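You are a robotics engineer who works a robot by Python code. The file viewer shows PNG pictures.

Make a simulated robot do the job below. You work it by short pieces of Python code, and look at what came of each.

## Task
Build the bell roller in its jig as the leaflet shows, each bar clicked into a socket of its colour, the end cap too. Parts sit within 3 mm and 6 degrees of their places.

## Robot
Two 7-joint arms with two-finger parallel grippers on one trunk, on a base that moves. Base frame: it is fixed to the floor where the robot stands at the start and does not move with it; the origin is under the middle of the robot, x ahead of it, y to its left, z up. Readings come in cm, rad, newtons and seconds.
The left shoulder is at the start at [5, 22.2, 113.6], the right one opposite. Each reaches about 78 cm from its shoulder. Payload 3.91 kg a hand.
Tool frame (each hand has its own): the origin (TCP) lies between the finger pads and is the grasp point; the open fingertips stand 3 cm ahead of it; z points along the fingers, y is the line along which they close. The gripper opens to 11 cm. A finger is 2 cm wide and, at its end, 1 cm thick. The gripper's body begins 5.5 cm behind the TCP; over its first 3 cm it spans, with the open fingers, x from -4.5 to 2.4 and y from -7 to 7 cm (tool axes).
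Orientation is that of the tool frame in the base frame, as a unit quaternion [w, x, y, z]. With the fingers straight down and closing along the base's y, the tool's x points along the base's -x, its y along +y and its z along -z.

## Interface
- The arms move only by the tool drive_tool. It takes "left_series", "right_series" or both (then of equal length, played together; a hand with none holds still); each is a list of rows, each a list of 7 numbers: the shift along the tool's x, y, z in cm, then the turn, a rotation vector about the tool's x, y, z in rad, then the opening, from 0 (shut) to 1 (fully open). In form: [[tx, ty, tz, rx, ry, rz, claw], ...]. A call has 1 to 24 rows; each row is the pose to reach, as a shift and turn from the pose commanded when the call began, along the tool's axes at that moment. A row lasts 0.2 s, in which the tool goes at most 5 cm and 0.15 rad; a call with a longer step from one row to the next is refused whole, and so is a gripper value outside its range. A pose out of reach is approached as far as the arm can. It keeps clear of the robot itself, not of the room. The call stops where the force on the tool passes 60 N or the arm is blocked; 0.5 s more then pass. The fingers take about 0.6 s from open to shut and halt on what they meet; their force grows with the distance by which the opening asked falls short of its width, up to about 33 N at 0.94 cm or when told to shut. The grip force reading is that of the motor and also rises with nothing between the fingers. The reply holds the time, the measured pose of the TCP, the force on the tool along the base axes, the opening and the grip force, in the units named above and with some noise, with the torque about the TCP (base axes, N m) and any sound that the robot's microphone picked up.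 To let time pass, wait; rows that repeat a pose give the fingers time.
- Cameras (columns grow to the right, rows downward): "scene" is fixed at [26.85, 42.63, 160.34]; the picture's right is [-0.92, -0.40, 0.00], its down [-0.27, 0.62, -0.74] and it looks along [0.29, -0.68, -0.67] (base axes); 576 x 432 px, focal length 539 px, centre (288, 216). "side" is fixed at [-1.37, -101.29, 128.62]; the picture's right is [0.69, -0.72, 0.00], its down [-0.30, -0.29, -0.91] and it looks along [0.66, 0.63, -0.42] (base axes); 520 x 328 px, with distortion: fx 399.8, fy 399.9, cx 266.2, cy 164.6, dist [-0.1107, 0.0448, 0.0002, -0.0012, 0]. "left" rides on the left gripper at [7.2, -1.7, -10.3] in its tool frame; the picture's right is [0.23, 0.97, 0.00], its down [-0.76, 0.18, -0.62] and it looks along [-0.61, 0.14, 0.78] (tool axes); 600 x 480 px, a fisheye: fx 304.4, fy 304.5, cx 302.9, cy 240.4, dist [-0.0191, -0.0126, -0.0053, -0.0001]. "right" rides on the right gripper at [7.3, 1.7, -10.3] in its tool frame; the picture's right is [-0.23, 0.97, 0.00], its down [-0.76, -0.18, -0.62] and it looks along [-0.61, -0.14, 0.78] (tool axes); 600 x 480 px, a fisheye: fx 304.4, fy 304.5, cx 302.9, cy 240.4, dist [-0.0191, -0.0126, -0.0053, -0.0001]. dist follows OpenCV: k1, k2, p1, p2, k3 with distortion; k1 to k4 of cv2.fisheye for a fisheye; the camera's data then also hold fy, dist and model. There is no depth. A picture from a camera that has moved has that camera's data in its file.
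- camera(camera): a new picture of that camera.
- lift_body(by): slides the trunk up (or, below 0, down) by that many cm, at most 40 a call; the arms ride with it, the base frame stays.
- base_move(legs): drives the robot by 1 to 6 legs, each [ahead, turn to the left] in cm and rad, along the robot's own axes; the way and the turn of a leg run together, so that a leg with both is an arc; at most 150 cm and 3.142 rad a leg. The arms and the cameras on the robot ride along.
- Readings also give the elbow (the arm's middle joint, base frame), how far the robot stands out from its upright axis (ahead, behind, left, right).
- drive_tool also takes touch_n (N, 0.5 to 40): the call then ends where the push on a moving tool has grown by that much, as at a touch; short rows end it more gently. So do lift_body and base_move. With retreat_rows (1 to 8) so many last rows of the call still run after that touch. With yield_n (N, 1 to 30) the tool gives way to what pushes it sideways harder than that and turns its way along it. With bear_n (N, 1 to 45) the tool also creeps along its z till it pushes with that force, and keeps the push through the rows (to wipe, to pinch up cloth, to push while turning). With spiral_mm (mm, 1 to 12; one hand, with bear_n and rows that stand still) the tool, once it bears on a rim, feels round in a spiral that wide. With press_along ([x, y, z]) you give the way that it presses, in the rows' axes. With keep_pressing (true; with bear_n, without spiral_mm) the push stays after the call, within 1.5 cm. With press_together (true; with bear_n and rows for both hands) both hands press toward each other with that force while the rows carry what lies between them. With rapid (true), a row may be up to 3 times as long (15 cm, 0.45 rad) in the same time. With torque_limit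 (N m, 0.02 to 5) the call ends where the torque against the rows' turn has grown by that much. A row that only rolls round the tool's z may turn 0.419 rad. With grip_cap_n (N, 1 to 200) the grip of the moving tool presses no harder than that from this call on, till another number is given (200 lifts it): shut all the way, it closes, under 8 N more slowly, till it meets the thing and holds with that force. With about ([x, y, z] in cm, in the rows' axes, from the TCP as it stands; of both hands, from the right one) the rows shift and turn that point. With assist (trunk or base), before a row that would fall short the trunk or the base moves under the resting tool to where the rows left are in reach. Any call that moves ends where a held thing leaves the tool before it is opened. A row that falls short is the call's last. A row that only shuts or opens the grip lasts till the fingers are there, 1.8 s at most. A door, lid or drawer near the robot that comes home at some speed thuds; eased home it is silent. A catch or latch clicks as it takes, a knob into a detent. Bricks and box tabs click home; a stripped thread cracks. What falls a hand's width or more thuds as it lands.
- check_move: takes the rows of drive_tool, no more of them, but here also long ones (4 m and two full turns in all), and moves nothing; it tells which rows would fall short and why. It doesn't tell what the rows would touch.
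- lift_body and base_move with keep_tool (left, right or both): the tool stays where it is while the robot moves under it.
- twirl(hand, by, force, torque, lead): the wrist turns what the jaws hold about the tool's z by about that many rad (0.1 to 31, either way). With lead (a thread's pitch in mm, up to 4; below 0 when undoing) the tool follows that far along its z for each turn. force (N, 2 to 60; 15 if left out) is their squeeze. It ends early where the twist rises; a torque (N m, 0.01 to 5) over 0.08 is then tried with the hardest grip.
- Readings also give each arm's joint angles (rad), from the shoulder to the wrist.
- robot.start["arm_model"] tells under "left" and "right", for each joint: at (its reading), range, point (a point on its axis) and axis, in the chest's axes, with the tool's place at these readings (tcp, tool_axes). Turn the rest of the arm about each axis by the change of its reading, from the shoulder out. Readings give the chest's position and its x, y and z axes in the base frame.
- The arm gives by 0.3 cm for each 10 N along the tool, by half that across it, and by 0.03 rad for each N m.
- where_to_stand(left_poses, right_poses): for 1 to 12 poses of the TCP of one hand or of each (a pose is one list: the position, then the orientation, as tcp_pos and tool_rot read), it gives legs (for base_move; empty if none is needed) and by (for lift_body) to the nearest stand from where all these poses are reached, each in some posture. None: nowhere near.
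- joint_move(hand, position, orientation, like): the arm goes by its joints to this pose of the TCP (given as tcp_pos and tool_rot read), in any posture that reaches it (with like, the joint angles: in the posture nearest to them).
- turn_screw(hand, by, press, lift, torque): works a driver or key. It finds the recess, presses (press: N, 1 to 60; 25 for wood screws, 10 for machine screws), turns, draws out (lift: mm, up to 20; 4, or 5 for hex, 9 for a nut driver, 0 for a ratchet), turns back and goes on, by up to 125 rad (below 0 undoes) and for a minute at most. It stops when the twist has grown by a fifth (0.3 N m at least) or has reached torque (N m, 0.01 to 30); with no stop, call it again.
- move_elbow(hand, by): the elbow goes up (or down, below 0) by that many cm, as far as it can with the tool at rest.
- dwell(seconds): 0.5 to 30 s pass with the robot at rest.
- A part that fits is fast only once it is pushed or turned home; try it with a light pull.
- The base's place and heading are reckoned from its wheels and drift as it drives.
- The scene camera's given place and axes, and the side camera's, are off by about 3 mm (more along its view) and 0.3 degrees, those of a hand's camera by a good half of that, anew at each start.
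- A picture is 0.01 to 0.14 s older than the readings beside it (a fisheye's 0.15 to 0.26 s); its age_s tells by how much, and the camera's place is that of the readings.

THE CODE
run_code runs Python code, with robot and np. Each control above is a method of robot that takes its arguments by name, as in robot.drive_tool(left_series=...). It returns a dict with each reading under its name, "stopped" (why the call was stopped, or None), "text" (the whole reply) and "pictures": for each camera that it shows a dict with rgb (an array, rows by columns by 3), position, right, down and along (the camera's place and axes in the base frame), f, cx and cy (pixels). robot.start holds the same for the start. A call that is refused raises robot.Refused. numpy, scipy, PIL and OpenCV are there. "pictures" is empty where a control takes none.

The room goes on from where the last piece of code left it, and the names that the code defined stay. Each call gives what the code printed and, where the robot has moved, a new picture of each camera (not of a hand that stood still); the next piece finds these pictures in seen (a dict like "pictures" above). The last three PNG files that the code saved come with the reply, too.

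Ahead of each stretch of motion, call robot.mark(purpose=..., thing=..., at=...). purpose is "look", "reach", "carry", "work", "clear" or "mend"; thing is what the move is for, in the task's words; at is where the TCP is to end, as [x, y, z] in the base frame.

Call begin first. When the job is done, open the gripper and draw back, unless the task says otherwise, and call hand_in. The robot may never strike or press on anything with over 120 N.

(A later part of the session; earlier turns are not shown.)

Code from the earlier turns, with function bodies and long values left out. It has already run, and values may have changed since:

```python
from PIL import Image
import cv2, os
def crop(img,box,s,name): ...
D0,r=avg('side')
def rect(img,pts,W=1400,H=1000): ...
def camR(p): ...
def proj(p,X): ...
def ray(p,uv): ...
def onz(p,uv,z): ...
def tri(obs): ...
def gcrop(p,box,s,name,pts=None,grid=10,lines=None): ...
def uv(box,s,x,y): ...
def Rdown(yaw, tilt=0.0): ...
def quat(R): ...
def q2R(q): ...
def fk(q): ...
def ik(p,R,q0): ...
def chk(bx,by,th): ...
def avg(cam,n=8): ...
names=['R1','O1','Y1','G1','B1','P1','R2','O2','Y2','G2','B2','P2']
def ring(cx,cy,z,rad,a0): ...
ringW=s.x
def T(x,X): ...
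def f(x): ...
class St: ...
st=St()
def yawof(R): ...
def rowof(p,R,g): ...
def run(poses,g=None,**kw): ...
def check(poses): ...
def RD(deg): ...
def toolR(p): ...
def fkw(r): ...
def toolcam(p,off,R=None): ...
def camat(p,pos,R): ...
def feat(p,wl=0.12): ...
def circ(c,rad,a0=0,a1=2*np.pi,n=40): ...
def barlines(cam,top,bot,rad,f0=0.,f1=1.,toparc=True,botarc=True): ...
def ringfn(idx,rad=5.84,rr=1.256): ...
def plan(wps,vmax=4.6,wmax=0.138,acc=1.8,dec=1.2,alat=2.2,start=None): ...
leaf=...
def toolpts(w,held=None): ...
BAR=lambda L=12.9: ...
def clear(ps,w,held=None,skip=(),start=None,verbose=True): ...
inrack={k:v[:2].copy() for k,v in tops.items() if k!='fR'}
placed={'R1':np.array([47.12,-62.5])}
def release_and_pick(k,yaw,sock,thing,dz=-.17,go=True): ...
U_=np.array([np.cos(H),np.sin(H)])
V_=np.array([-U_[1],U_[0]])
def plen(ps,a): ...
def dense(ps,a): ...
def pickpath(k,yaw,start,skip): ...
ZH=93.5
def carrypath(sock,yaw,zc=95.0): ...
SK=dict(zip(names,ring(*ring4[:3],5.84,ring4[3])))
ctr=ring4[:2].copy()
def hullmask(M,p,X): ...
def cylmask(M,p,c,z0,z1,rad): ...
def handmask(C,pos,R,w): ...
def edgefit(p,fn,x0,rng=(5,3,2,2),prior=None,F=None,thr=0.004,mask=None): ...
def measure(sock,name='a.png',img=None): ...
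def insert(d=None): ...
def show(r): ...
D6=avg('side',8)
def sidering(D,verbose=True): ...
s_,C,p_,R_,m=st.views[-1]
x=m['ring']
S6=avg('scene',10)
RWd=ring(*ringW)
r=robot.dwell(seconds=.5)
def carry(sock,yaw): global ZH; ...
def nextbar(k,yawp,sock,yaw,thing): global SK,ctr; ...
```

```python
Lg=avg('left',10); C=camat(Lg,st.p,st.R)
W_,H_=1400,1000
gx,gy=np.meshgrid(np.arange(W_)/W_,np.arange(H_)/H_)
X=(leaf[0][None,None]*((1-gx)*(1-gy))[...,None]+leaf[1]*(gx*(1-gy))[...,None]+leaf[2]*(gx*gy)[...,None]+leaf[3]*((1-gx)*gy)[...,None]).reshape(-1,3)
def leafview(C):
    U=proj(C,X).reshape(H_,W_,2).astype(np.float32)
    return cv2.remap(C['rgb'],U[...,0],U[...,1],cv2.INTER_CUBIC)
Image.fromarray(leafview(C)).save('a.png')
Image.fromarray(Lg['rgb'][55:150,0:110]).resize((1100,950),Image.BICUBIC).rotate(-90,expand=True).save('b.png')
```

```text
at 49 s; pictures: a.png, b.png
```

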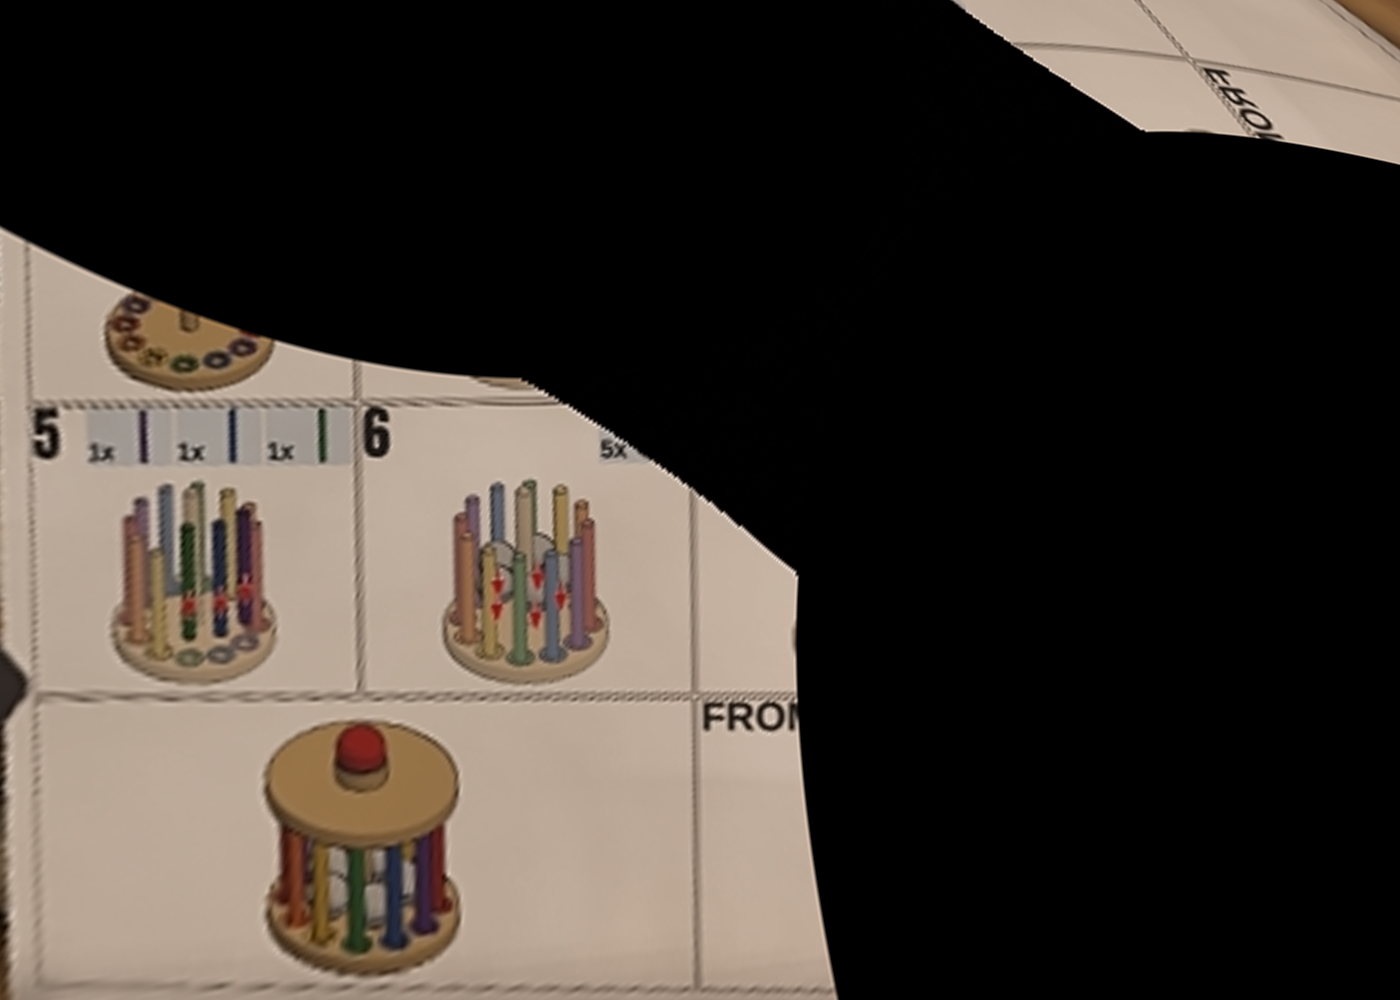

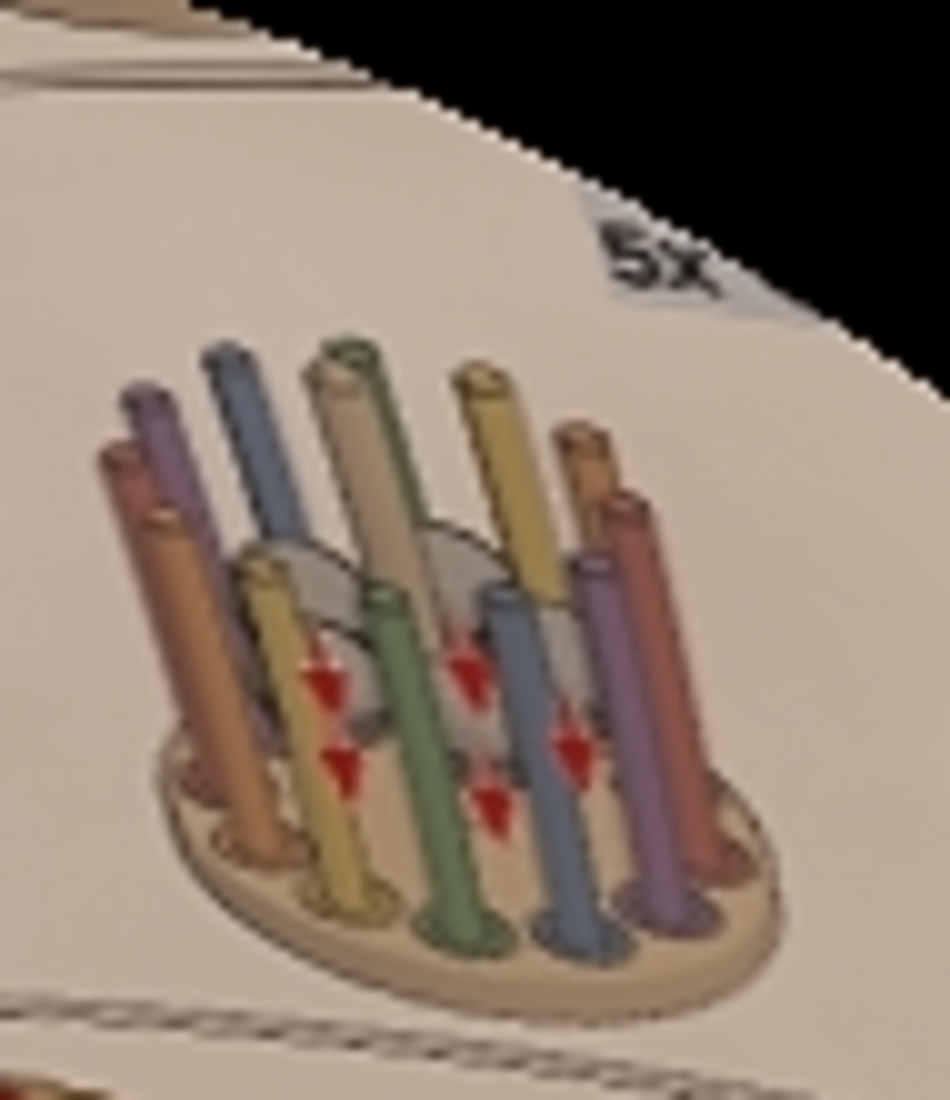

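```python
if insert(): nextbar('bB',88,'B1',108,'blue bar')
```

```text
t 51.8 STOP pos [54.05, -58.01, 91.33] err [ 0.04 -0.06  0.78] rot [ 4. -2.  2.] F [0.2, 0.5, 3.5] M [-0.05, -0.01, -0.04] w 1.09 gf 33.1
   >> heard: snap
   >> stopped in row 10 (left hand): the force on the tool changed by as much as was asked; the commanded pose now lies on the row's line, as far along as t
t 52.9  pos [54.06, -58.0, 91.37] err [ 0.05 -0.05 -0.19] rot [ 3. -0.  2.] F [-0.6, 0.6, -1.9] M [-0.05, -0.03, -0.03] w 1.09 gf 33.3
rows 17 clear [('Y1', (1.3, 1)), ('fO', (1.4, 17)), ('post', (1.9, 1)), ('bR', (2.6, 15)), ('fP', (2.9, 17))]
t 53.6  pos [54.05, -57.94, 91.38] err [ 0.04  0.01 -0.06] rot [ 1. -2.  2.] F [0.1, 0.4, -0.3] M [0.02, -0.01, 0.0] w 2.5 gf 0.0
t 58.1  pos [87.88, -28.44, 88.44] err [ 0.12  0.03 -0.06] rot [-1. -4.  4.] F [2.4, -0.7, -0.1] M [0.04, -0.24, 0.02] w 1.04 gf 32.6
rows 17 clear [('fP', (1.3, 5)), ('G1', (1.3, 15)), ('fO', (2.0, 1)), ('bR', (2.6, 2)), ('post', (2.6, 17))]
[[88, -28], [88, -28], [87, -29], [85, -30], [82, -33], [79, -36], [75, -38], [72, -41], [68, -44], [65, -47], [61, -49], [58, -52], [56, -54], [54, -55], [54, -55], [54, -55], [54, -55]]
t 61.8  pos [53.8, -55.03, 93.46] err [-0.01  0.02 -0.04] rot [ 6.  1. -6.] F [0.0, -0.3, -0.5] M [-0.03, -0.04, -0.01] w 1.08 gf 33.2
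ring [ 48.38 -56.95  79.89] ang -99.79 tilt [-11.34   4.62] rr 1.229 174 0.37 ctr [ 48.41 -56.96] sock [ 53.88 -54.96]
bar top(tool) [ 0.01 -0.01] tip(tool) [ 0. -0.] r 0.61 63 0.49
corr [0.07 0.09] sock-tcp [0.07 0.09]
at 62 s; pictures: scene, left, side, a.png
```

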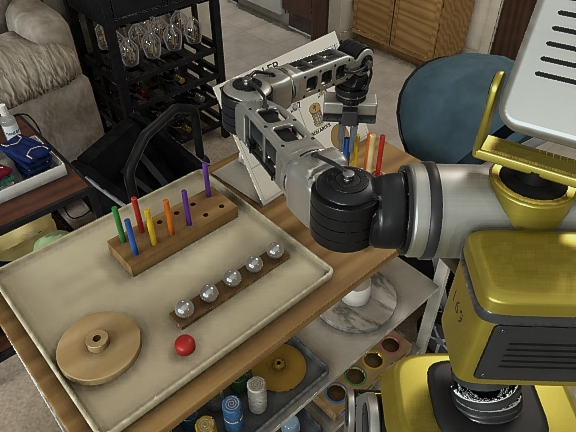

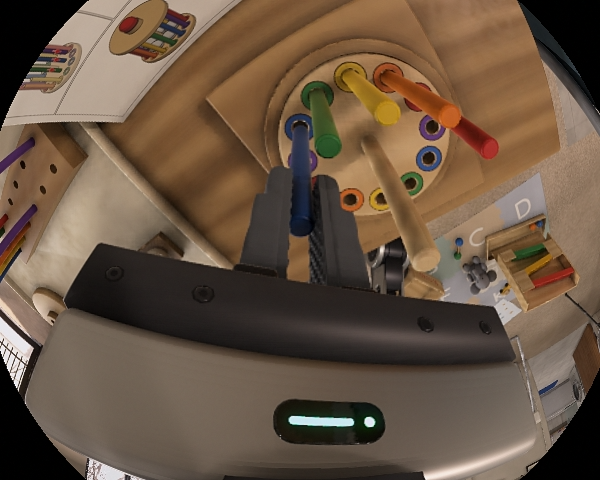

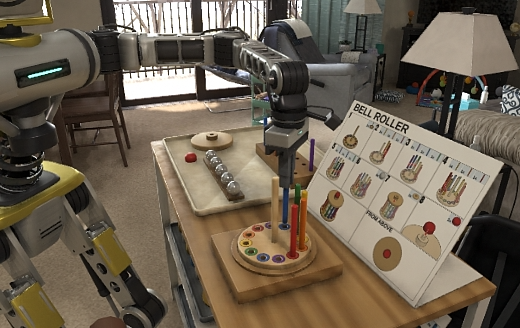

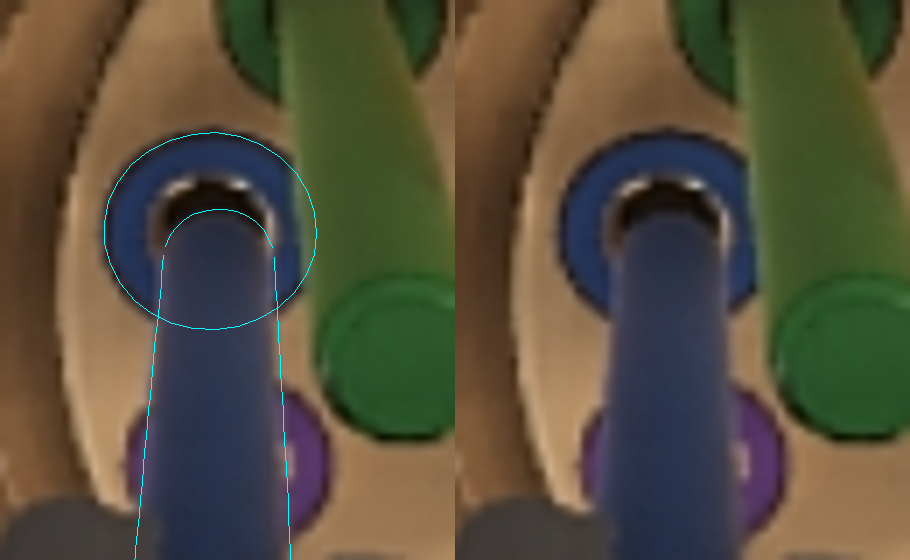

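```python
if insert(): nextbar('bP',18,'P1',-41,'purple bar')
```

```text
t 64.6 STOP pos [53.79, -54.86, 91.18] err [-0.09  0.1   0.63] rot [-2.  1. -5.] F [0.5, 1.3, 4.2] M [-0.04, -0.02, -0.06] w 1.08 gf 33.2
   >> heard: snap
   >> stopped in row 10 (left hand): the force on the tool changed by as much as was asked; the commanded pose now lies on the row's line, as far along as t
t 65.6  pos [53.86, -54.8, 91.2] err [-0.02  0.16 -0.24] rot [4. 2. 2.] F [-0.9, -0.8, -3.1] M [0.06, 0.05, 0.01] w 1.08 gf 33.6
rows 18 clear [('G1', (1.4, 1)), ('post', (1.9, 1)), ('leaf', (2.2, 16)), ('Y1', (3.4, 1)), ('O1', (5.1, 1))]
t 66.4  pos [53.9, -54.84, 91.2] err [ 0.02  0.12 -0.11] rot [4. 2. 2.] F [0.0, 0.1, -0.1] M [0.03, -0.03, 0.02] w 2.39 gf 0.0
t 70.8  pos [82.36, -40.7, 88.51] err [ 0.16 -0.01  0.01] rot [-1.  4. -1.] F [-0.1, -0.5, 0.1] M [0.01, -0.03, 0.04] w 1.07 gf 33.1
rows 15 clear [('B1', (1.3, 12)), ('leaf', (2.2, 1)), ('post', (2.7, 15)), ('G1', (3.7, 13)), ('Y1', (5.5, 14))]
[[82, -41], [82, -41], [82, -41], [79, -42], [76, -43], [72, -44], [68, -46], [63, -47], [59, -48], [56, -50], [54, -51], [52, -52], [52, -52], [52, -52], [52, -52]]
t 74.1  pos [52.07, -52.44, 93.5] err [-0.05 -0.02  0.  ] rot [-1. -4.  5.] F [0.4, 0.6, 0.0] M [0.01, 0.01, -0.02] w 1.06 gf 33.1
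ring [ 48.24 -56.73  80.03] ang -99.93 tilt [25.07  1.29] rr 1.252 266 0.29 ctr [ 48.25 -56.76] sock [ 52.04 -52.28]
bar top(tool) [0.2  0.02] tip(tool) [ 0.13 -0.01] r 0.61 56 0.31
corr [0.03 0.06] sock-tcp [-0.08  0.14]
at 74 s; pictures: scene, left, side, a.png
```

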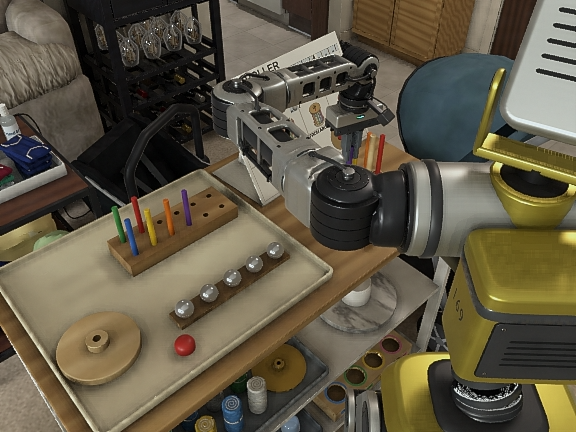

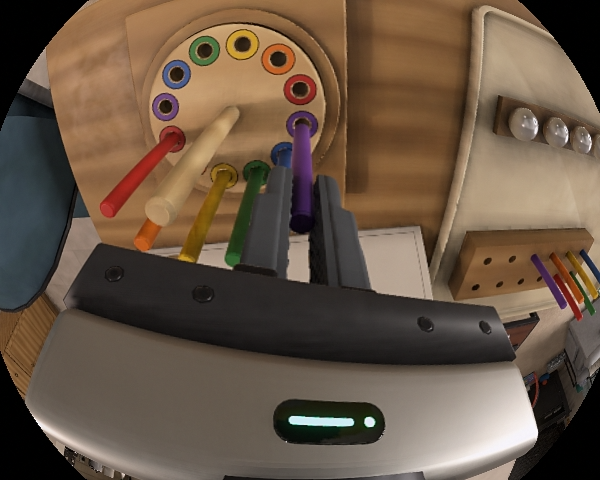

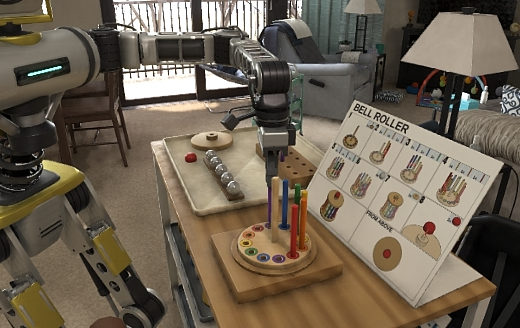

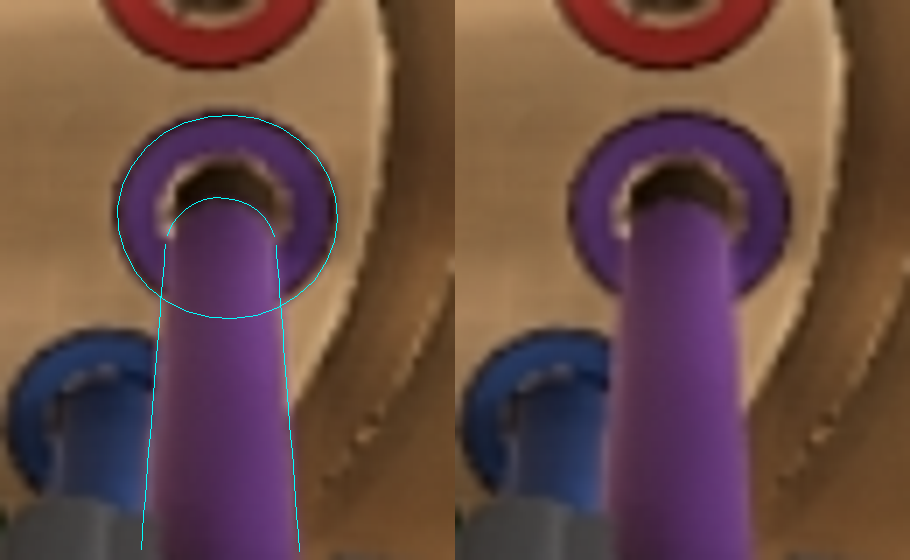

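```python
print([l['chest position'] for l in st.log[-6:]])
D7=avg('side',8); sidering(D7)
def diffim(A,B,box,s=6):
    g=A['f32'][280:,250:400].mean()/B['f32'][280:,250:400].mean()
    d=np.clip(128+4*(A['f32']-B['f32']*g),0,255).astype(np.uint8); x0,y0,x1,y1=box
    gcrop(np.concatenate([A['rgb'][y0:y1,x0:x1],d[y0:y1,x0:x1]],1),(0,0,2*(x1-x0),y1-y0),s,'a.png',grid=0)
diffim(D7,D0,(220,168,330,290))
```

```text
[[18.51, -12.62, 114.01], [18.52, -12.59, 114.12], [18.53, -12.64, 114.12], [18.53, -12.62, 114.13], [18.55, -12.61, 114.3], [18.55, -12.61, 114.3]]
side ring [ 49.06 -55.6 ] -99.56255286298887 187 0.25
at 74 s; pictures: a.png
```

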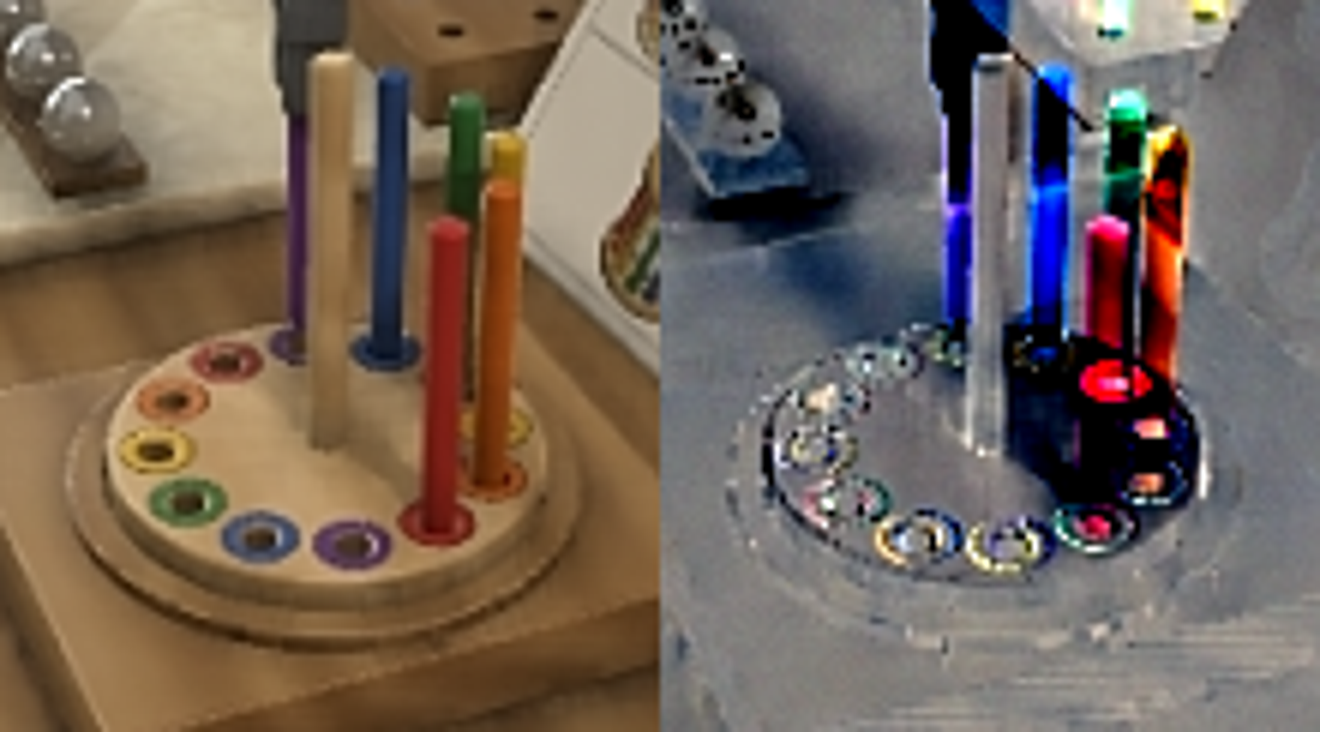

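```python
def carrypath(sock,yaw,zc=95.0):
    a=st.p.copy(); y0=np.degrees(yawof(st.R)); b=SK[sock][:2]+st.off; ph=np.arctan2(*(b-ctr)[::-1])
    obs=np.array(list(inrack.values())+list(placed.values())+[ctr]); out=[]
    v1s=[None]+[a[:2]-U_*5.5+V_*d for d in np.arange(-7,3,1.125)]+[a[:2]-U_*3]+[a[:2]-U_*u-V_*v for u in (1,2) for v in (4,6,8,10,12)]
    pol=lambda rad,an:ctr+rad*np.array([np.cos(an),np.sin(an)])
    v2s=[[]]+[[pol(rad,ph+d)] for rad in (9,10.5,12) for d in (-.9,-.6,-.3,0,.3,.6,.9)]+[[pol(rad,ph+d2),pol(9.5,ph+d)] for rad in (10,12) for d in (-.5,-.3,0) for d2 in (-1.9,-1.6,-1.2,-.9)]
    cand=[]
    for v1 in v1s:
        for v2 in v2s:
            pts=[a[:2]]+([] if v1 is None else [v1])+v2+[b]
            X=np.concatenate([np.linspace(pts[i],pts[i+1],30) for i in range(len(pts)-1)])
            if np.linalg.norm(X[:,None]-obs[None],axis=2).min()<2.4: continue
            cand.append((np.linalg.norm(np.diff(pts,axis=0),axis=1).sum()+1.0*len(pts),pts))
    cand.sort(key=lambda c:c[0])
    for Lc,pts in cand[:150]:
        s=np.r_[0,np.cumsum(np.linalg.norm(np.diff(pts,axis=0),axis=1))]; s/=s[-1]
        w=[(np.r_[a[:2],zc],st.R,(2.8,3))]+[(np.r_[p,zc-.5*f],RD(y0+(yaw-y0)*f),5) for p,f in zip(pts[1:-1],s[1:-1])]+[(np.r_[b,ZH],RD(yaw),0)]
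        ps=plan(w)
        if len(ps)>22: continue
        X=dense(ps,a)
        if ((np.linalg.norm(X[:,:2]-a[:2],axis=1)>.1)&(X[:,2]<92.1)).any(): continue
        if clear(ps[2:],1.1,BAR(12.4),start=ps[1],verbose=False)>=1.3: return ps
    raise RuntimeError('no carry path')
if insert(): nextbar('bR',10,'R2',-12,'red bar')
```

```text
t 76.8 STOP pos [52.22, -52.43, 91.2] err [ 0.07 -0.07  0.65] rot [ 0.  0. -2.] F [1.0, 0.2, 2.0] M [0.04, 0.04, 0.01] w 1.06 gf 33.1
   >> heard: snap
   >> stopped in row 10 (left hand): the force on the tool changed by as much as was asked; the commanded pose now lies on the row's line, as far along as t
t 77.7  pos [52.22, -52.42, 91.22] err [ 0.07 -0.06 -0.17] rot [1. 2. 1.] F [-0.1, -0.1, -1.6] M [-0.02, 0.05, 0.01] w 1.06 gf 33.4
rows 17 clear [('bG', (1.3, 17)), ('B1', (1.5, 2)), ('post', (1.9, 1)), ('fY', (2.4, 16)), ('fB', (3.0, 17))]
t 78.4  pos [51.99, -52.4, 91.22] err [-0.16 -0.04 -0.04] rot [ 0.  0. -2.] F [0.3, -0.2, 0.1] M [0.01, -0.01, -0.02] w 2.36 gf 0.1
t 82.7  pos [89.73, -24.42, 88.26] err [ 0.12  0.01 -0.24] rot [2. 0. 2.] F [-0.2, 1.0, 0.5] M [0.03, -0.02, 0.01] w 1.08 gf 33.3
rows 19 clear [('P1', (1.3, 16)), ('fP', (1.5, 6)), ('bG', (1.6, 1)), ('fY', (2.5, 1)), ('post', (2.7, 19))]
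[[90, -24], [90, -24], [89, -25], [88, -27], [86, -30], [83, -33], [79, -35], [75, -37], [71, -38], [67, -40], [63, -42], [59, -44], [55, -45], [52, -47], [50, -49], [49, -50], [49, -51], [49, -51], [49, -51]]
t 86.9  pos [49.23, -50.94, 93.29] err [ 0.02  0.04 -0.21] rot [ 0.  2. -3.] F [-0.6, 0.5, 0.3] M [-0.02, -0.02, 0.0] w 1.08 gf 32.7
ring [ 48.31 -56.83  80.02] ang -99.34 tilt [ 18.35 -16.42] rr 1.250 240 0.34 ctr [ 48.33 -56.85] sock [ 49.32 -51.07]
bar top(tool) [-0.2  -0.03] tip(tool) [-0.1 -0. ] r 0.58 54 0.26
corr [ 0.01 -0.08] sock-tcp [ 0.11 -0.1 ]
at 87 s; pictures: scene, left, side, a.png
```

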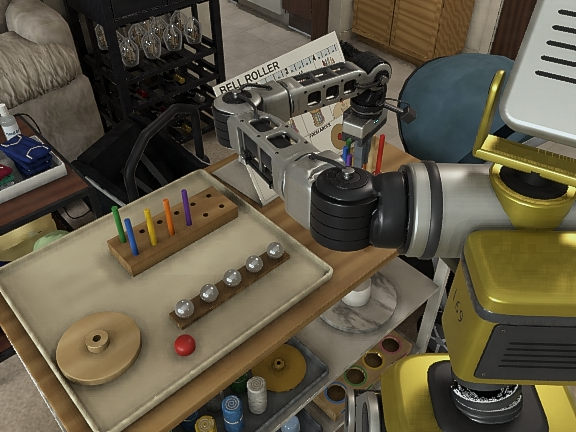

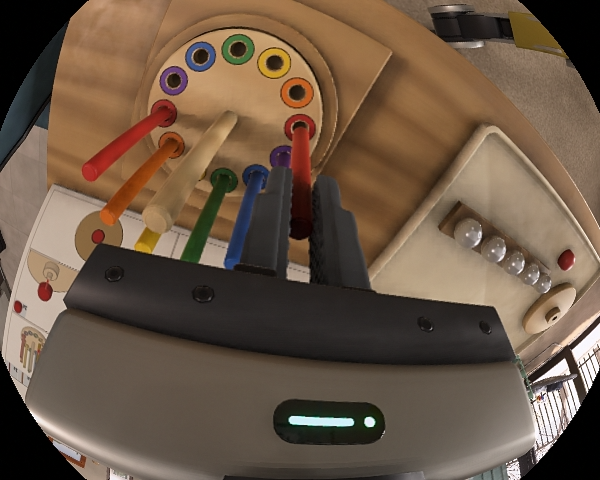

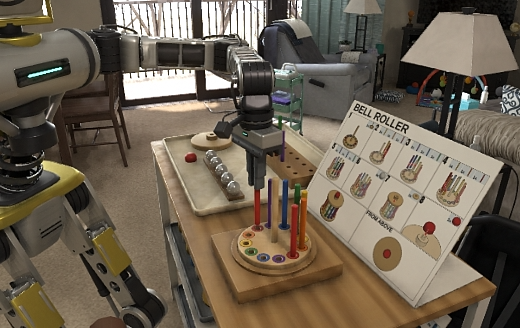

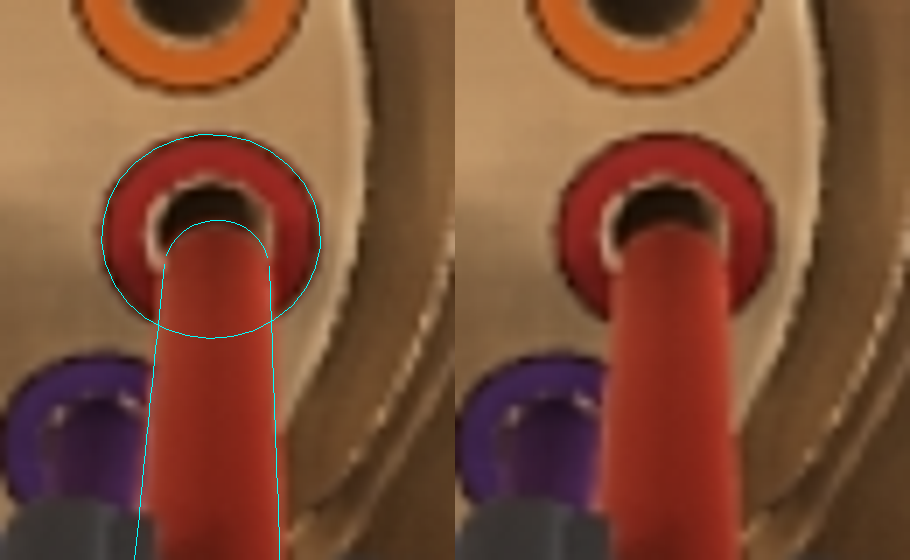

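```python
if insert(): nextbar('fO',12,'O2',16,'orange bar')
```

```text
t 89.7 STOP pos [49.19, -50.99, 91.2] err [-0.03  0.06  0.65] rot [-2.  0. -1.] F [-0.2, 0.2, 2.9] M [0.02, -0.01, 0.01] w 1.08 gf 33.6
   >> heard: snap
   >> stopped in row 10 (left hand): the force on the tool changed by as much as was asked; the commanded pose now lies on the row's line, as far along as t
t 90.6  pos [49.1, -50.9, 91.23] err [-0.12  0.15 -0.19] rot [ 2.  4. -1.] F [-1.3, -1.8, -2.4] M [0.01, 0.06, -0.07] w 1.08 gf 33.0
rows 16 clear [('fP', (1.1, 15)), ('P1', (1.4, 3)), ('fY', (1.4, 16)), ('post', (1.8, 1)), ('B1', (3.6, 3))]
t 91.3  pos [49.1, -50.91, 91.27] err [-0.12  0.14 -0.02] rot [ 2.  4. -1.] F [-0.7, -0.1, 0.2] M [-0.01, 0.04, -0.05] w 2.5 gf 0.1
t 95.4  pos [83.35, -26.18, 88.41] err [ 0.17  0.13 -0.09] rot [ 2.  2. -3.] F [-1.0, 0.1, 0.2] M [-0.01, -0.02, 0.01] w 1.08 gf 33.3
rows 18 clear [('fP', (1.5, 1)), ('R2', (1.5, 15)), ('fY', (1.7, 1)), ('post', (2.7, 18)), ('P1', (3.9, 18))]
[[83, -26], [83, -26], [83, -27], [81, -28], [77, -30], [73, -32], [69, -34], [65, -36], [61, -38], [57, -40], [53, -42], [50, -44], [47, -47], [46, -49], [46, -51], [46, -51], [46, -51], [46, -51]]
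t 99.3  pos [46.2, -51.38, 93.4] err [-0.02  0.   -0.1 ] rot [ 1.  4. -2.] F [0.0, 0.2, -0.9] M [0.0, 0.04, 0.01] w 1.08 gf 32.6
ring [ 48.31 -56.81  79.85] ang -99.56 tilt [ 22.32 -14.29] rr 1.250 235 0.34 ctr [ 48.27 -56.8 ] sock [ 46.27 -51.34]
bar top(tool) [-0.03  0.02] tip(tool) [ 0.01 -0.13] r 0.55 55 0.35
corr [0.02 0.18] sock-tcp [0.05 0.05]
at 99 s; pictures: scene, left, side, a.png
```

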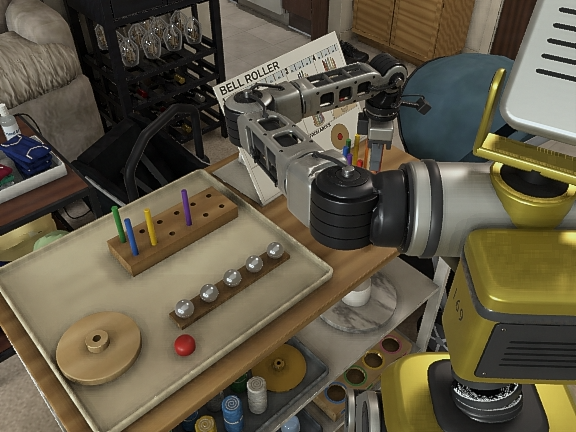

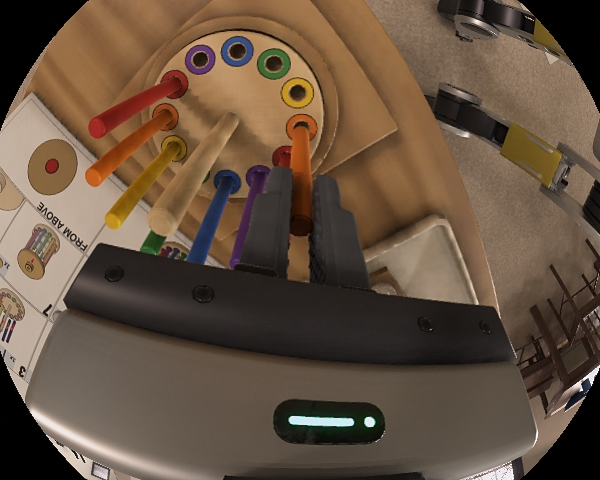

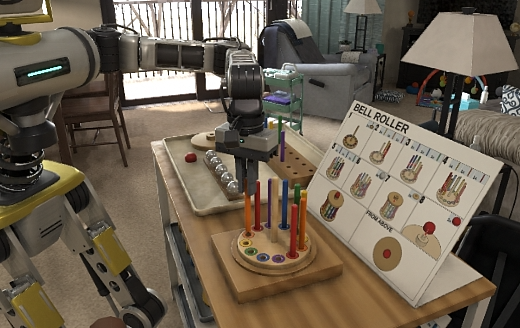

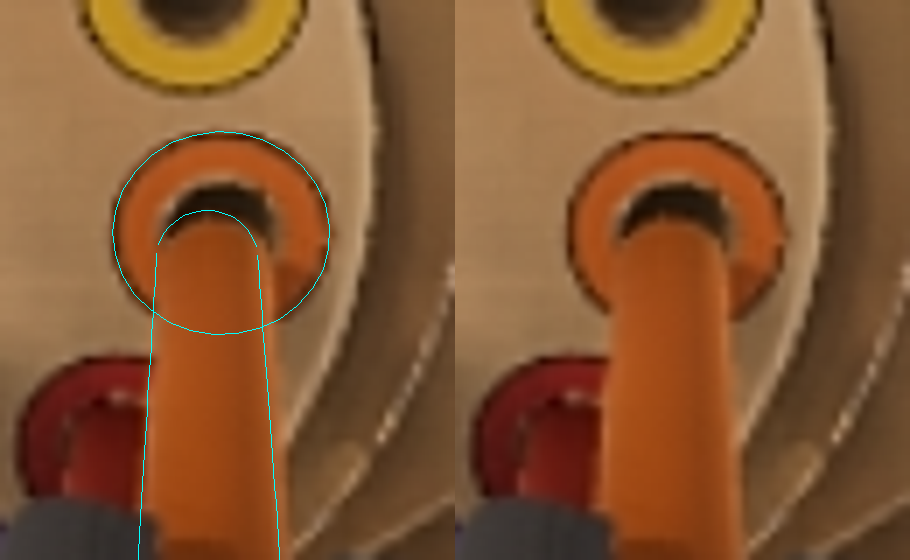

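```python
if insert(np.array([0,.06])): nextbar('fY',35,'Y2',46,'yellow bar')
```

```text
t 101.9 STOP pos [46.21, -51.43, 91.23] err [-0.01 -0.11  0.68] rot [ 2.  2. -2.] F [0.2, -0.2, 0.7] M [0.01, -0.01, 0.0] w 1.08 gf 33.1
   >> heard: snap
   >> stopped in row 10 (left hand): the force on the tool changed by as much as was asked; the commanded pose now lies on the row's line, as far along as t
t 102.9  pos [46.22, -51.44, 91.26] err [ 0.   -0.12 -0.12] rot [ 1.  4. -2.] F [-0.3, -0.6, -1.1] M [0.02, -0.02, 0.0] w 1.08 gf 32.7
rows 18 clear [('R2', (1.4, 3)), ('post', (1.9, 1)), ('fB', (2.4, 18)), ('P1', (2.7, 4)), ('fP', (4.5, 13))]
t 103.6  pos [46.23, -51.45, 91.28] err [ 0.01 -0.13  0.03] rot [ 1.  4. -2.] F [-0.8, 0.1, 0.3] M [0.01, 0.01, -0.03] w 2.47 gf 0.0
t 108.1  pos [85.17, -22.02, 88.52] err [0.1  0.18 0.02] rot [-3.  1. -2.] F [-0.4, 0.2, 0.0] M [-0.02, -0.02, 0.0] w 1.09 gf 33.6
rows 20 clear [('O2', (1.4, 17)), ('fB', (2.4, 1)), ('post', (2.7, 20)), ('R2', (3.3, 14)), ('fP', (3.9, 5))]
[[85, -22], [85, -22], [84, -23], [82, -24], [79, -26], [75, -28], [71, -31], [67, -33], [64, -36], [60, -38], [56, -40], [52, -43], [48, -45], [45, -47], [42, -49], [42, -51], [43, -53], [44, -53], [44, -53], [44, -53]]
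t 112.5  pos [43.64, -53.21, 93.44] err [-0.08 -0.11 -0.06] rot [ 2.  5. -2.] F [-0.2, -0.5, 0.7] M [0.0, 0.01, 0.04] w 1.09 gf 32.9
ring [ 48.46 -56.84  79.69] ang -99.86 tilt [  5.52 -33.1 ] rr 1.241 222 0.31 ctr [ 48.37 -56.87] sock [ 43.92 -53.2 ]
bar top(tool) [ 0.11 -0.04] tip(tool) [ 0.02 -0.08] r 0.56 59 0.21
corr [ 0.16 -0.03] sock-tcp [ 0.2 -0.1]
at 113 s; pictures: scene, left, side, a.png
```

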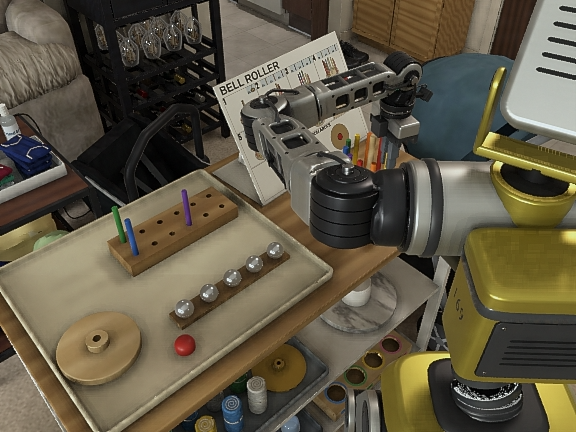

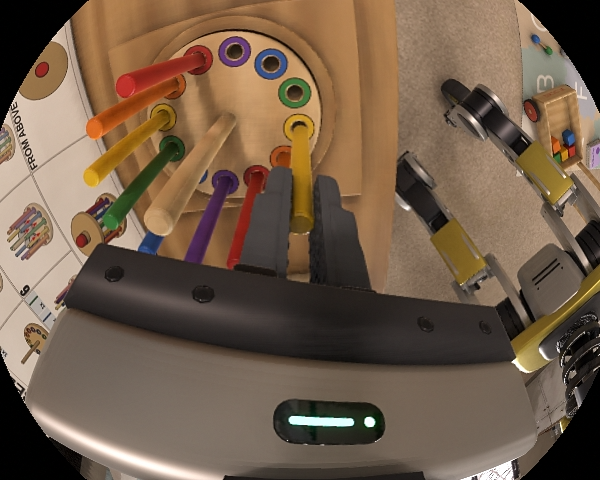

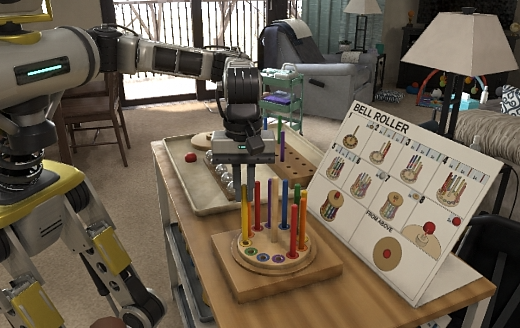

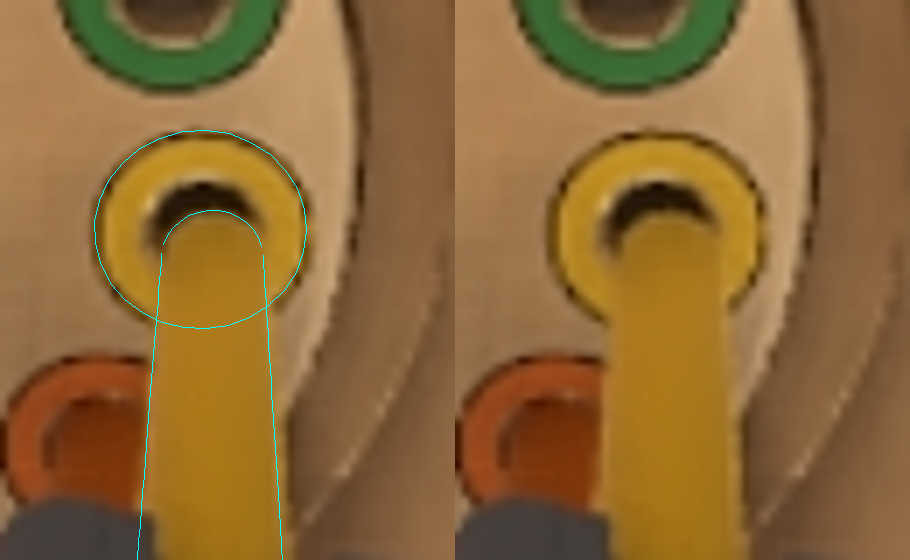

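```python
if insert(np.array([.17,-.06])): nextbar('bG',55,'G2',76,'green bar')
```

```text
t 115.2 STOP pos [43.87, -53.19, 91.4] err [-0.02 -0.03  0.85] rot [ 0.  4. -2.] F [-0.8, 2.0, 3.6] M [0.04, 0.0, 0.03] w 1.09 gf 33.2
   >> heard: snap
   >> stopped in row 10 (left hand): the force on the tool changed by as much as was asked; the commanded pose now lies on the row's line, as far along as t
t 116.2  pos [43.96, -53.29, 91.29] err [ 0.07 -0.13 -0.35] rot [ 1.  7. -2.] F [0.3, 0.1, -1.6] M [0.01, 0.01, 0.02] w 1.09 gf 32.6
rows 20 clear [('O2', (1.4, 3)), ('fB', (1.4, 19)), ('post', (1.7, 1)), ('R2', (2.4, 4)), ('P1', (2.6, 5))]
t 117.0  pos [44.08, -53.2, 91.35] err [ 0.19 -0.04 -0.16] rot [ 5. -2. -2.] F [0.5, 0.2, 0.2] M [0.0, -0.01, 0.05] w 2.49 gf 0.1
t 121.9  pos [91.59, -20.26, 88.28] err [ 0.11  0.1  -0.22] rot [-4. -0. -2.] F [0.0, 0.2, -0.3] M [-0.02, 0.02, 0.05] w 1.09 gf 33.1
Traceback (most recent call last):
  File "code41", line 2, in <module>
    if insert(np.array([.17,-.06])): nextbar('bG',55,'G2',76,'green bar')
                                     ~~~~~~~^^^^^^^^^^^^^^^^^^^^^^^^^^^^^
  File "code33", line 13, in nextbar
    r=carry(sock,yaw); assert not r['stopped']
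  File "code33", line 4, in carry
    ZH=94.1; ps=carrypath(sock,yaw); p,R=ps[-1]; ps=ps+[(p-[0,0,.4],R),(p-[0,0,.6],R)]
                ~~~~~~~~~^^^^^^^^^^
  File "code38", line 24, in carrypath
    raise RuntimeError('no carry path')
RuntimeError: no carry path
at 122 s; pictures: scene, left, side
```

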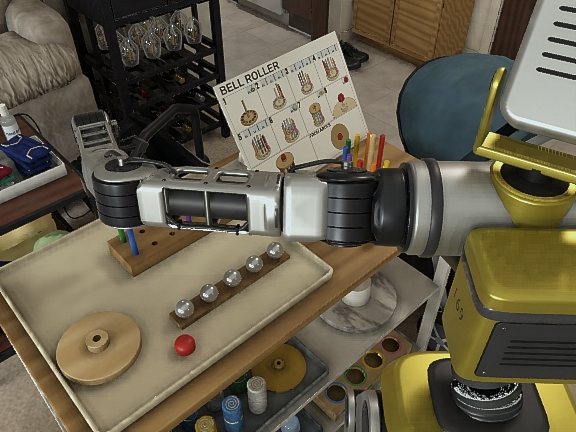

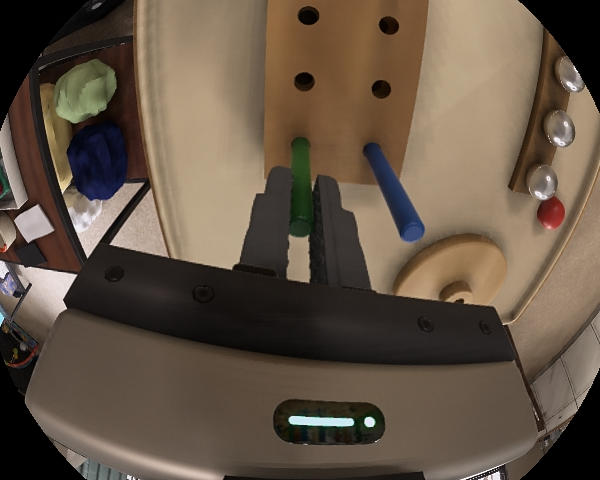

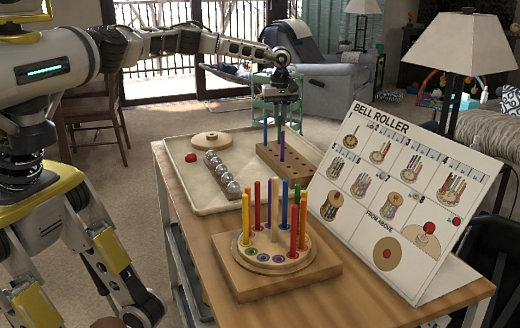

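```python
st.p[2]-=.17
def carrypath(sock,yaw,zc=95.0):
    a=st.p.copy(); y0=np.degrees(yawof(st.R)); b=SK[sock][:2]+st.off; ph=np.arctan2(*(b-ctr)[::-1])
    obs=np.array(list(inrack.values())+list(placed.values())+[ctr]); out=[]
    v1s=[None]+[a[:2]-U_*5.5+V_*d for d in np.arange(-7,3,2.25)]
    pol=lambda rad,an:ctr+rad*np.array([np.cos(an),np.sin(an)])
    v2s=[[pol(rad,ph+d)] for rad in (10,12,14) for d in (-.9,-.6,-.3,.3,.6,.9)]+[[pol(rad,ph+sg*d2),pol(r2,ph+sg*d)] for sg in (-1,1) for rad in (10,11.5,13) for r2 in (9.5,11) for d in (.5,.3,0) for d2 in (1.9,1.6,1.3,1.0)]
    cand=[]
    for v1 in v1s:
        for v2 in v2s:
            pts=[a[:2]]+([] if v1 is None else [v1])+v2+[b]
            X=np.concatenate([np.linspace(pts[i],pts[i+1],40) for i in range(len(pts)-1)])
            if np.linalg.norm(X[:,None]-obs[None],axis=2).min()<2.5: continue
            cand.append((np.linalg.norm(np.diff(pts,axis=0),axis=1).sum()+1.0*len(pts),pts))
    cand.sort(key=lambda c:c[0]); good=[]
    for Lc,pts in cand[:200]:
        s=np.r_[0,np.cumsum(np.linalg.norm(np.diff(pts,axis=0),axis=1))]; s/=s[-1]
        w=[(np.r_[a[:2],zc],st.R,(2.8,3))]+[(np.r_[p,zc-.5*f],RD(y0+(yaw-y0)*f),6) for p,f in zip(pts[1:-1],s[1:-1])]+[(np.r_[b,ZH],RD(yaw),0)]
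        ps=plan(w,vmax=4.9,acc=2.1,dec=1.4,alat=2.6)
        if len(ps)>22: continue
        X=dense(ps,a)
        if ((np.linalg.norm(X[:,:2]-a[:2],axis=1)>.1)&(X[:,2]<92.1)).any(): continue
        if clear(ps[2:],1.1,BAR(12.4),start=ps[1],verbose=False)<1.25: continue
        far=[q for q in ps[2:] if np.linalg.norm(q[0][:2]-b)>4]
        if clear(far[1:],1.1,BAR(12.4),start=far[0],verbose=False)>=1.8: return ps
    raise RuntimeError('no carry path')
r=carry('G2',76); d=measure('G2')
```

```text
rows 22 clear [('Y2', (1.4, 22)), ('fB', (2.1, 1)), ('post', (2.7, 22)), ('O2', (3.1, 16)), ('fP', (3.2, 7))]
[[91, -20], [91, -20], [91, -21], [88, -22], [84, -24], [80, -26], [76, -28], [72, -30], [68, -32], [63, -35], [59, -37], [55, -39], [51, -41], [47, -43], [43, -46], [41, -50], [39, -53], [40, -55], [42, -56], [43, -56], [43, -56], [43, -56]]
t 126.8  pos [42.58, -55.76, 93.53] err [-0.01  0.15  0.03] rot [ 4. -2. -1.] F [0.1, -0.5, 0.1] M [0.04, 0.01, 0.03] w 1.09 gf 33.4
ring [ 48.4  -56.89  79.78] ang -100.18 tilt [-15.89 -27.12] rr 1.234 193 0.22 ctr [ 48.36 -56.94] sock [ 42.65 -55.97]
bar top(tool) [-0.05 -0.02] tip(tool) [-0.07 -0.05] r 0.58 57 0.17
corr [ 0.   -0.11] sock-tcp [ 0.06 -0.05]
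at 127 s; pictures: scene, left, side, a.png
```

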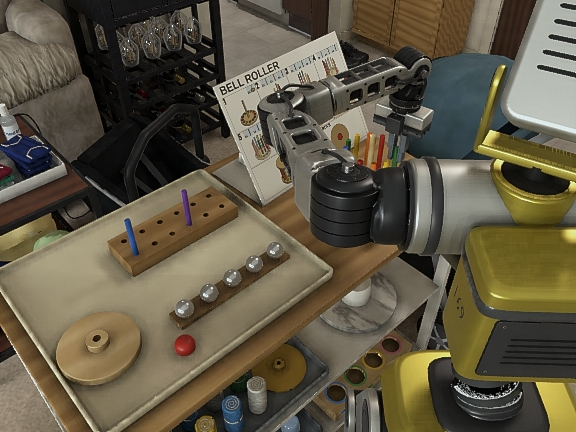

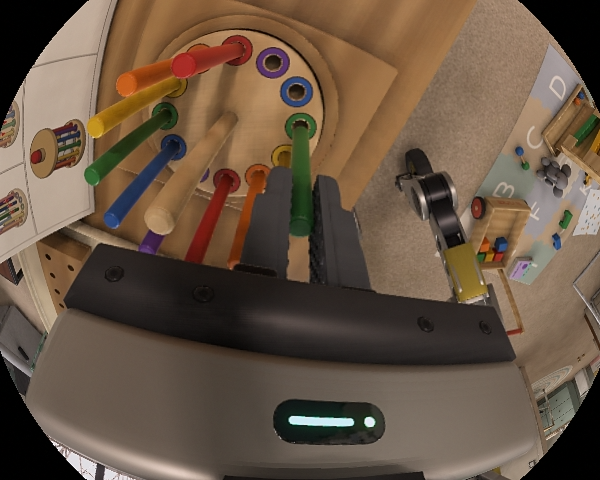

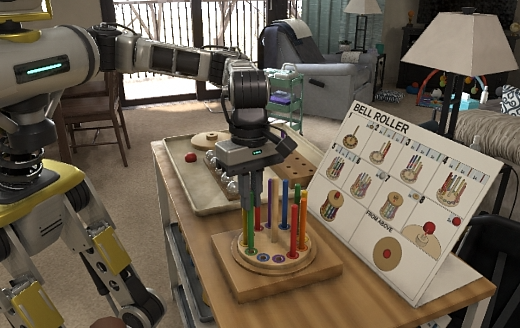

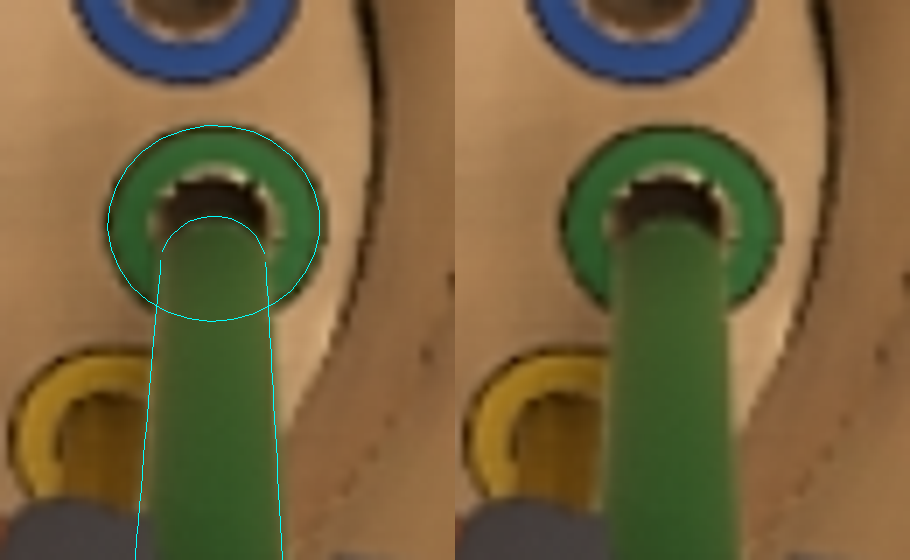

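```python
if insert(np.array([-.02,-.1])): nextbar('fB',85,'B2',104,'blue bar')
```

```text
t 129.6 STOP pos [42.68, -56.02, 91.15] err [ 0.11 -0.01  0.6 ] rot [ 1. -2. -1.] F [1.0, 0.2, 2.2] M [-0.03, 0.02, 0.0] w 1.09 gf 33.2
   >> heard: snap
   >> stopped in row 10 (left hand): the force on the tool changed by as much as was asked; the commanded pose now lies on the row's line, as far along as t
t 130.6  pos [42.7, -56.01, 91.17] err [ 0.13  0.   -0.18] rot [ 0.  0. -1.] F [0.2, -0.3, -2.5] M [-0.02, 0.07, 0.01] w 1.09 gf 33.0
rows 20 clear [('post', (1.5, 4)), ('Y2', (1.6, 2)), ('P1', (3.7, 6)), ('R2', (3.7, 6)), ('O2', (3.8, 6))]
t 131.2  pos [42.7, -56.03, 91.2] err [ 0.13 -0.02 -0.02] rot [ 0.  0. -1.] F [0.1, -0.2, 0.4] M [0.01, 0.01, 0.02] w 2.48 gf 0.0
t 136.1  pos [87.05, -18.19, 88.5] err [0.08 0.01 0.  ] rot [-3. -3.  1.] F [1.5, -0.7, -0.6] M [0.0, -0.15, 0.0] w 1.06 gf 32.6
rows 22 clear [('G2', (1.4, 19)), ('post', (2.7, 22)), ('Y2', (2.9, 16)), ('R1', (3.3, 22)), ('O2', (3.9, 15))]
[[87, -18], [87, -18], [86, -19], [83, -20], [79, -23], [75, -26], [71, -28], [67, -31], [63, -33], [59, -36], [55, -38], [51, -41], [47, -44], [43, -46], [39, -50], [38, -54], [38, -58], [40, -59], [42, -59], [43, -59], [43, -59], [43, -59]]
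t 140.9  pos [42.83, -58.93, 93.53] err [-0.03  0.04  0.03] rot [-4. -2. -2.] F [0.0, -0.1, -0.1] M [0.02, 0.0, 0.0] w 1.06 gf 33.2
ring [ 48.41 -56.92  80.04] ang -99.86 tilt [-21.42 -18.02] rr 1.237 188 0.33 ctr [ 48.42 -56.88] sock [ 42.93 -58.92]
bar top(tool) [ 0.06 -0.03] tip(tool) [-0.02 -0.07] r 0.59 55 0.21
corr [0.01 0.01] sock-tcp [0.07 0.06]
at 141 s; pictures: scene, left, side, a.png
```

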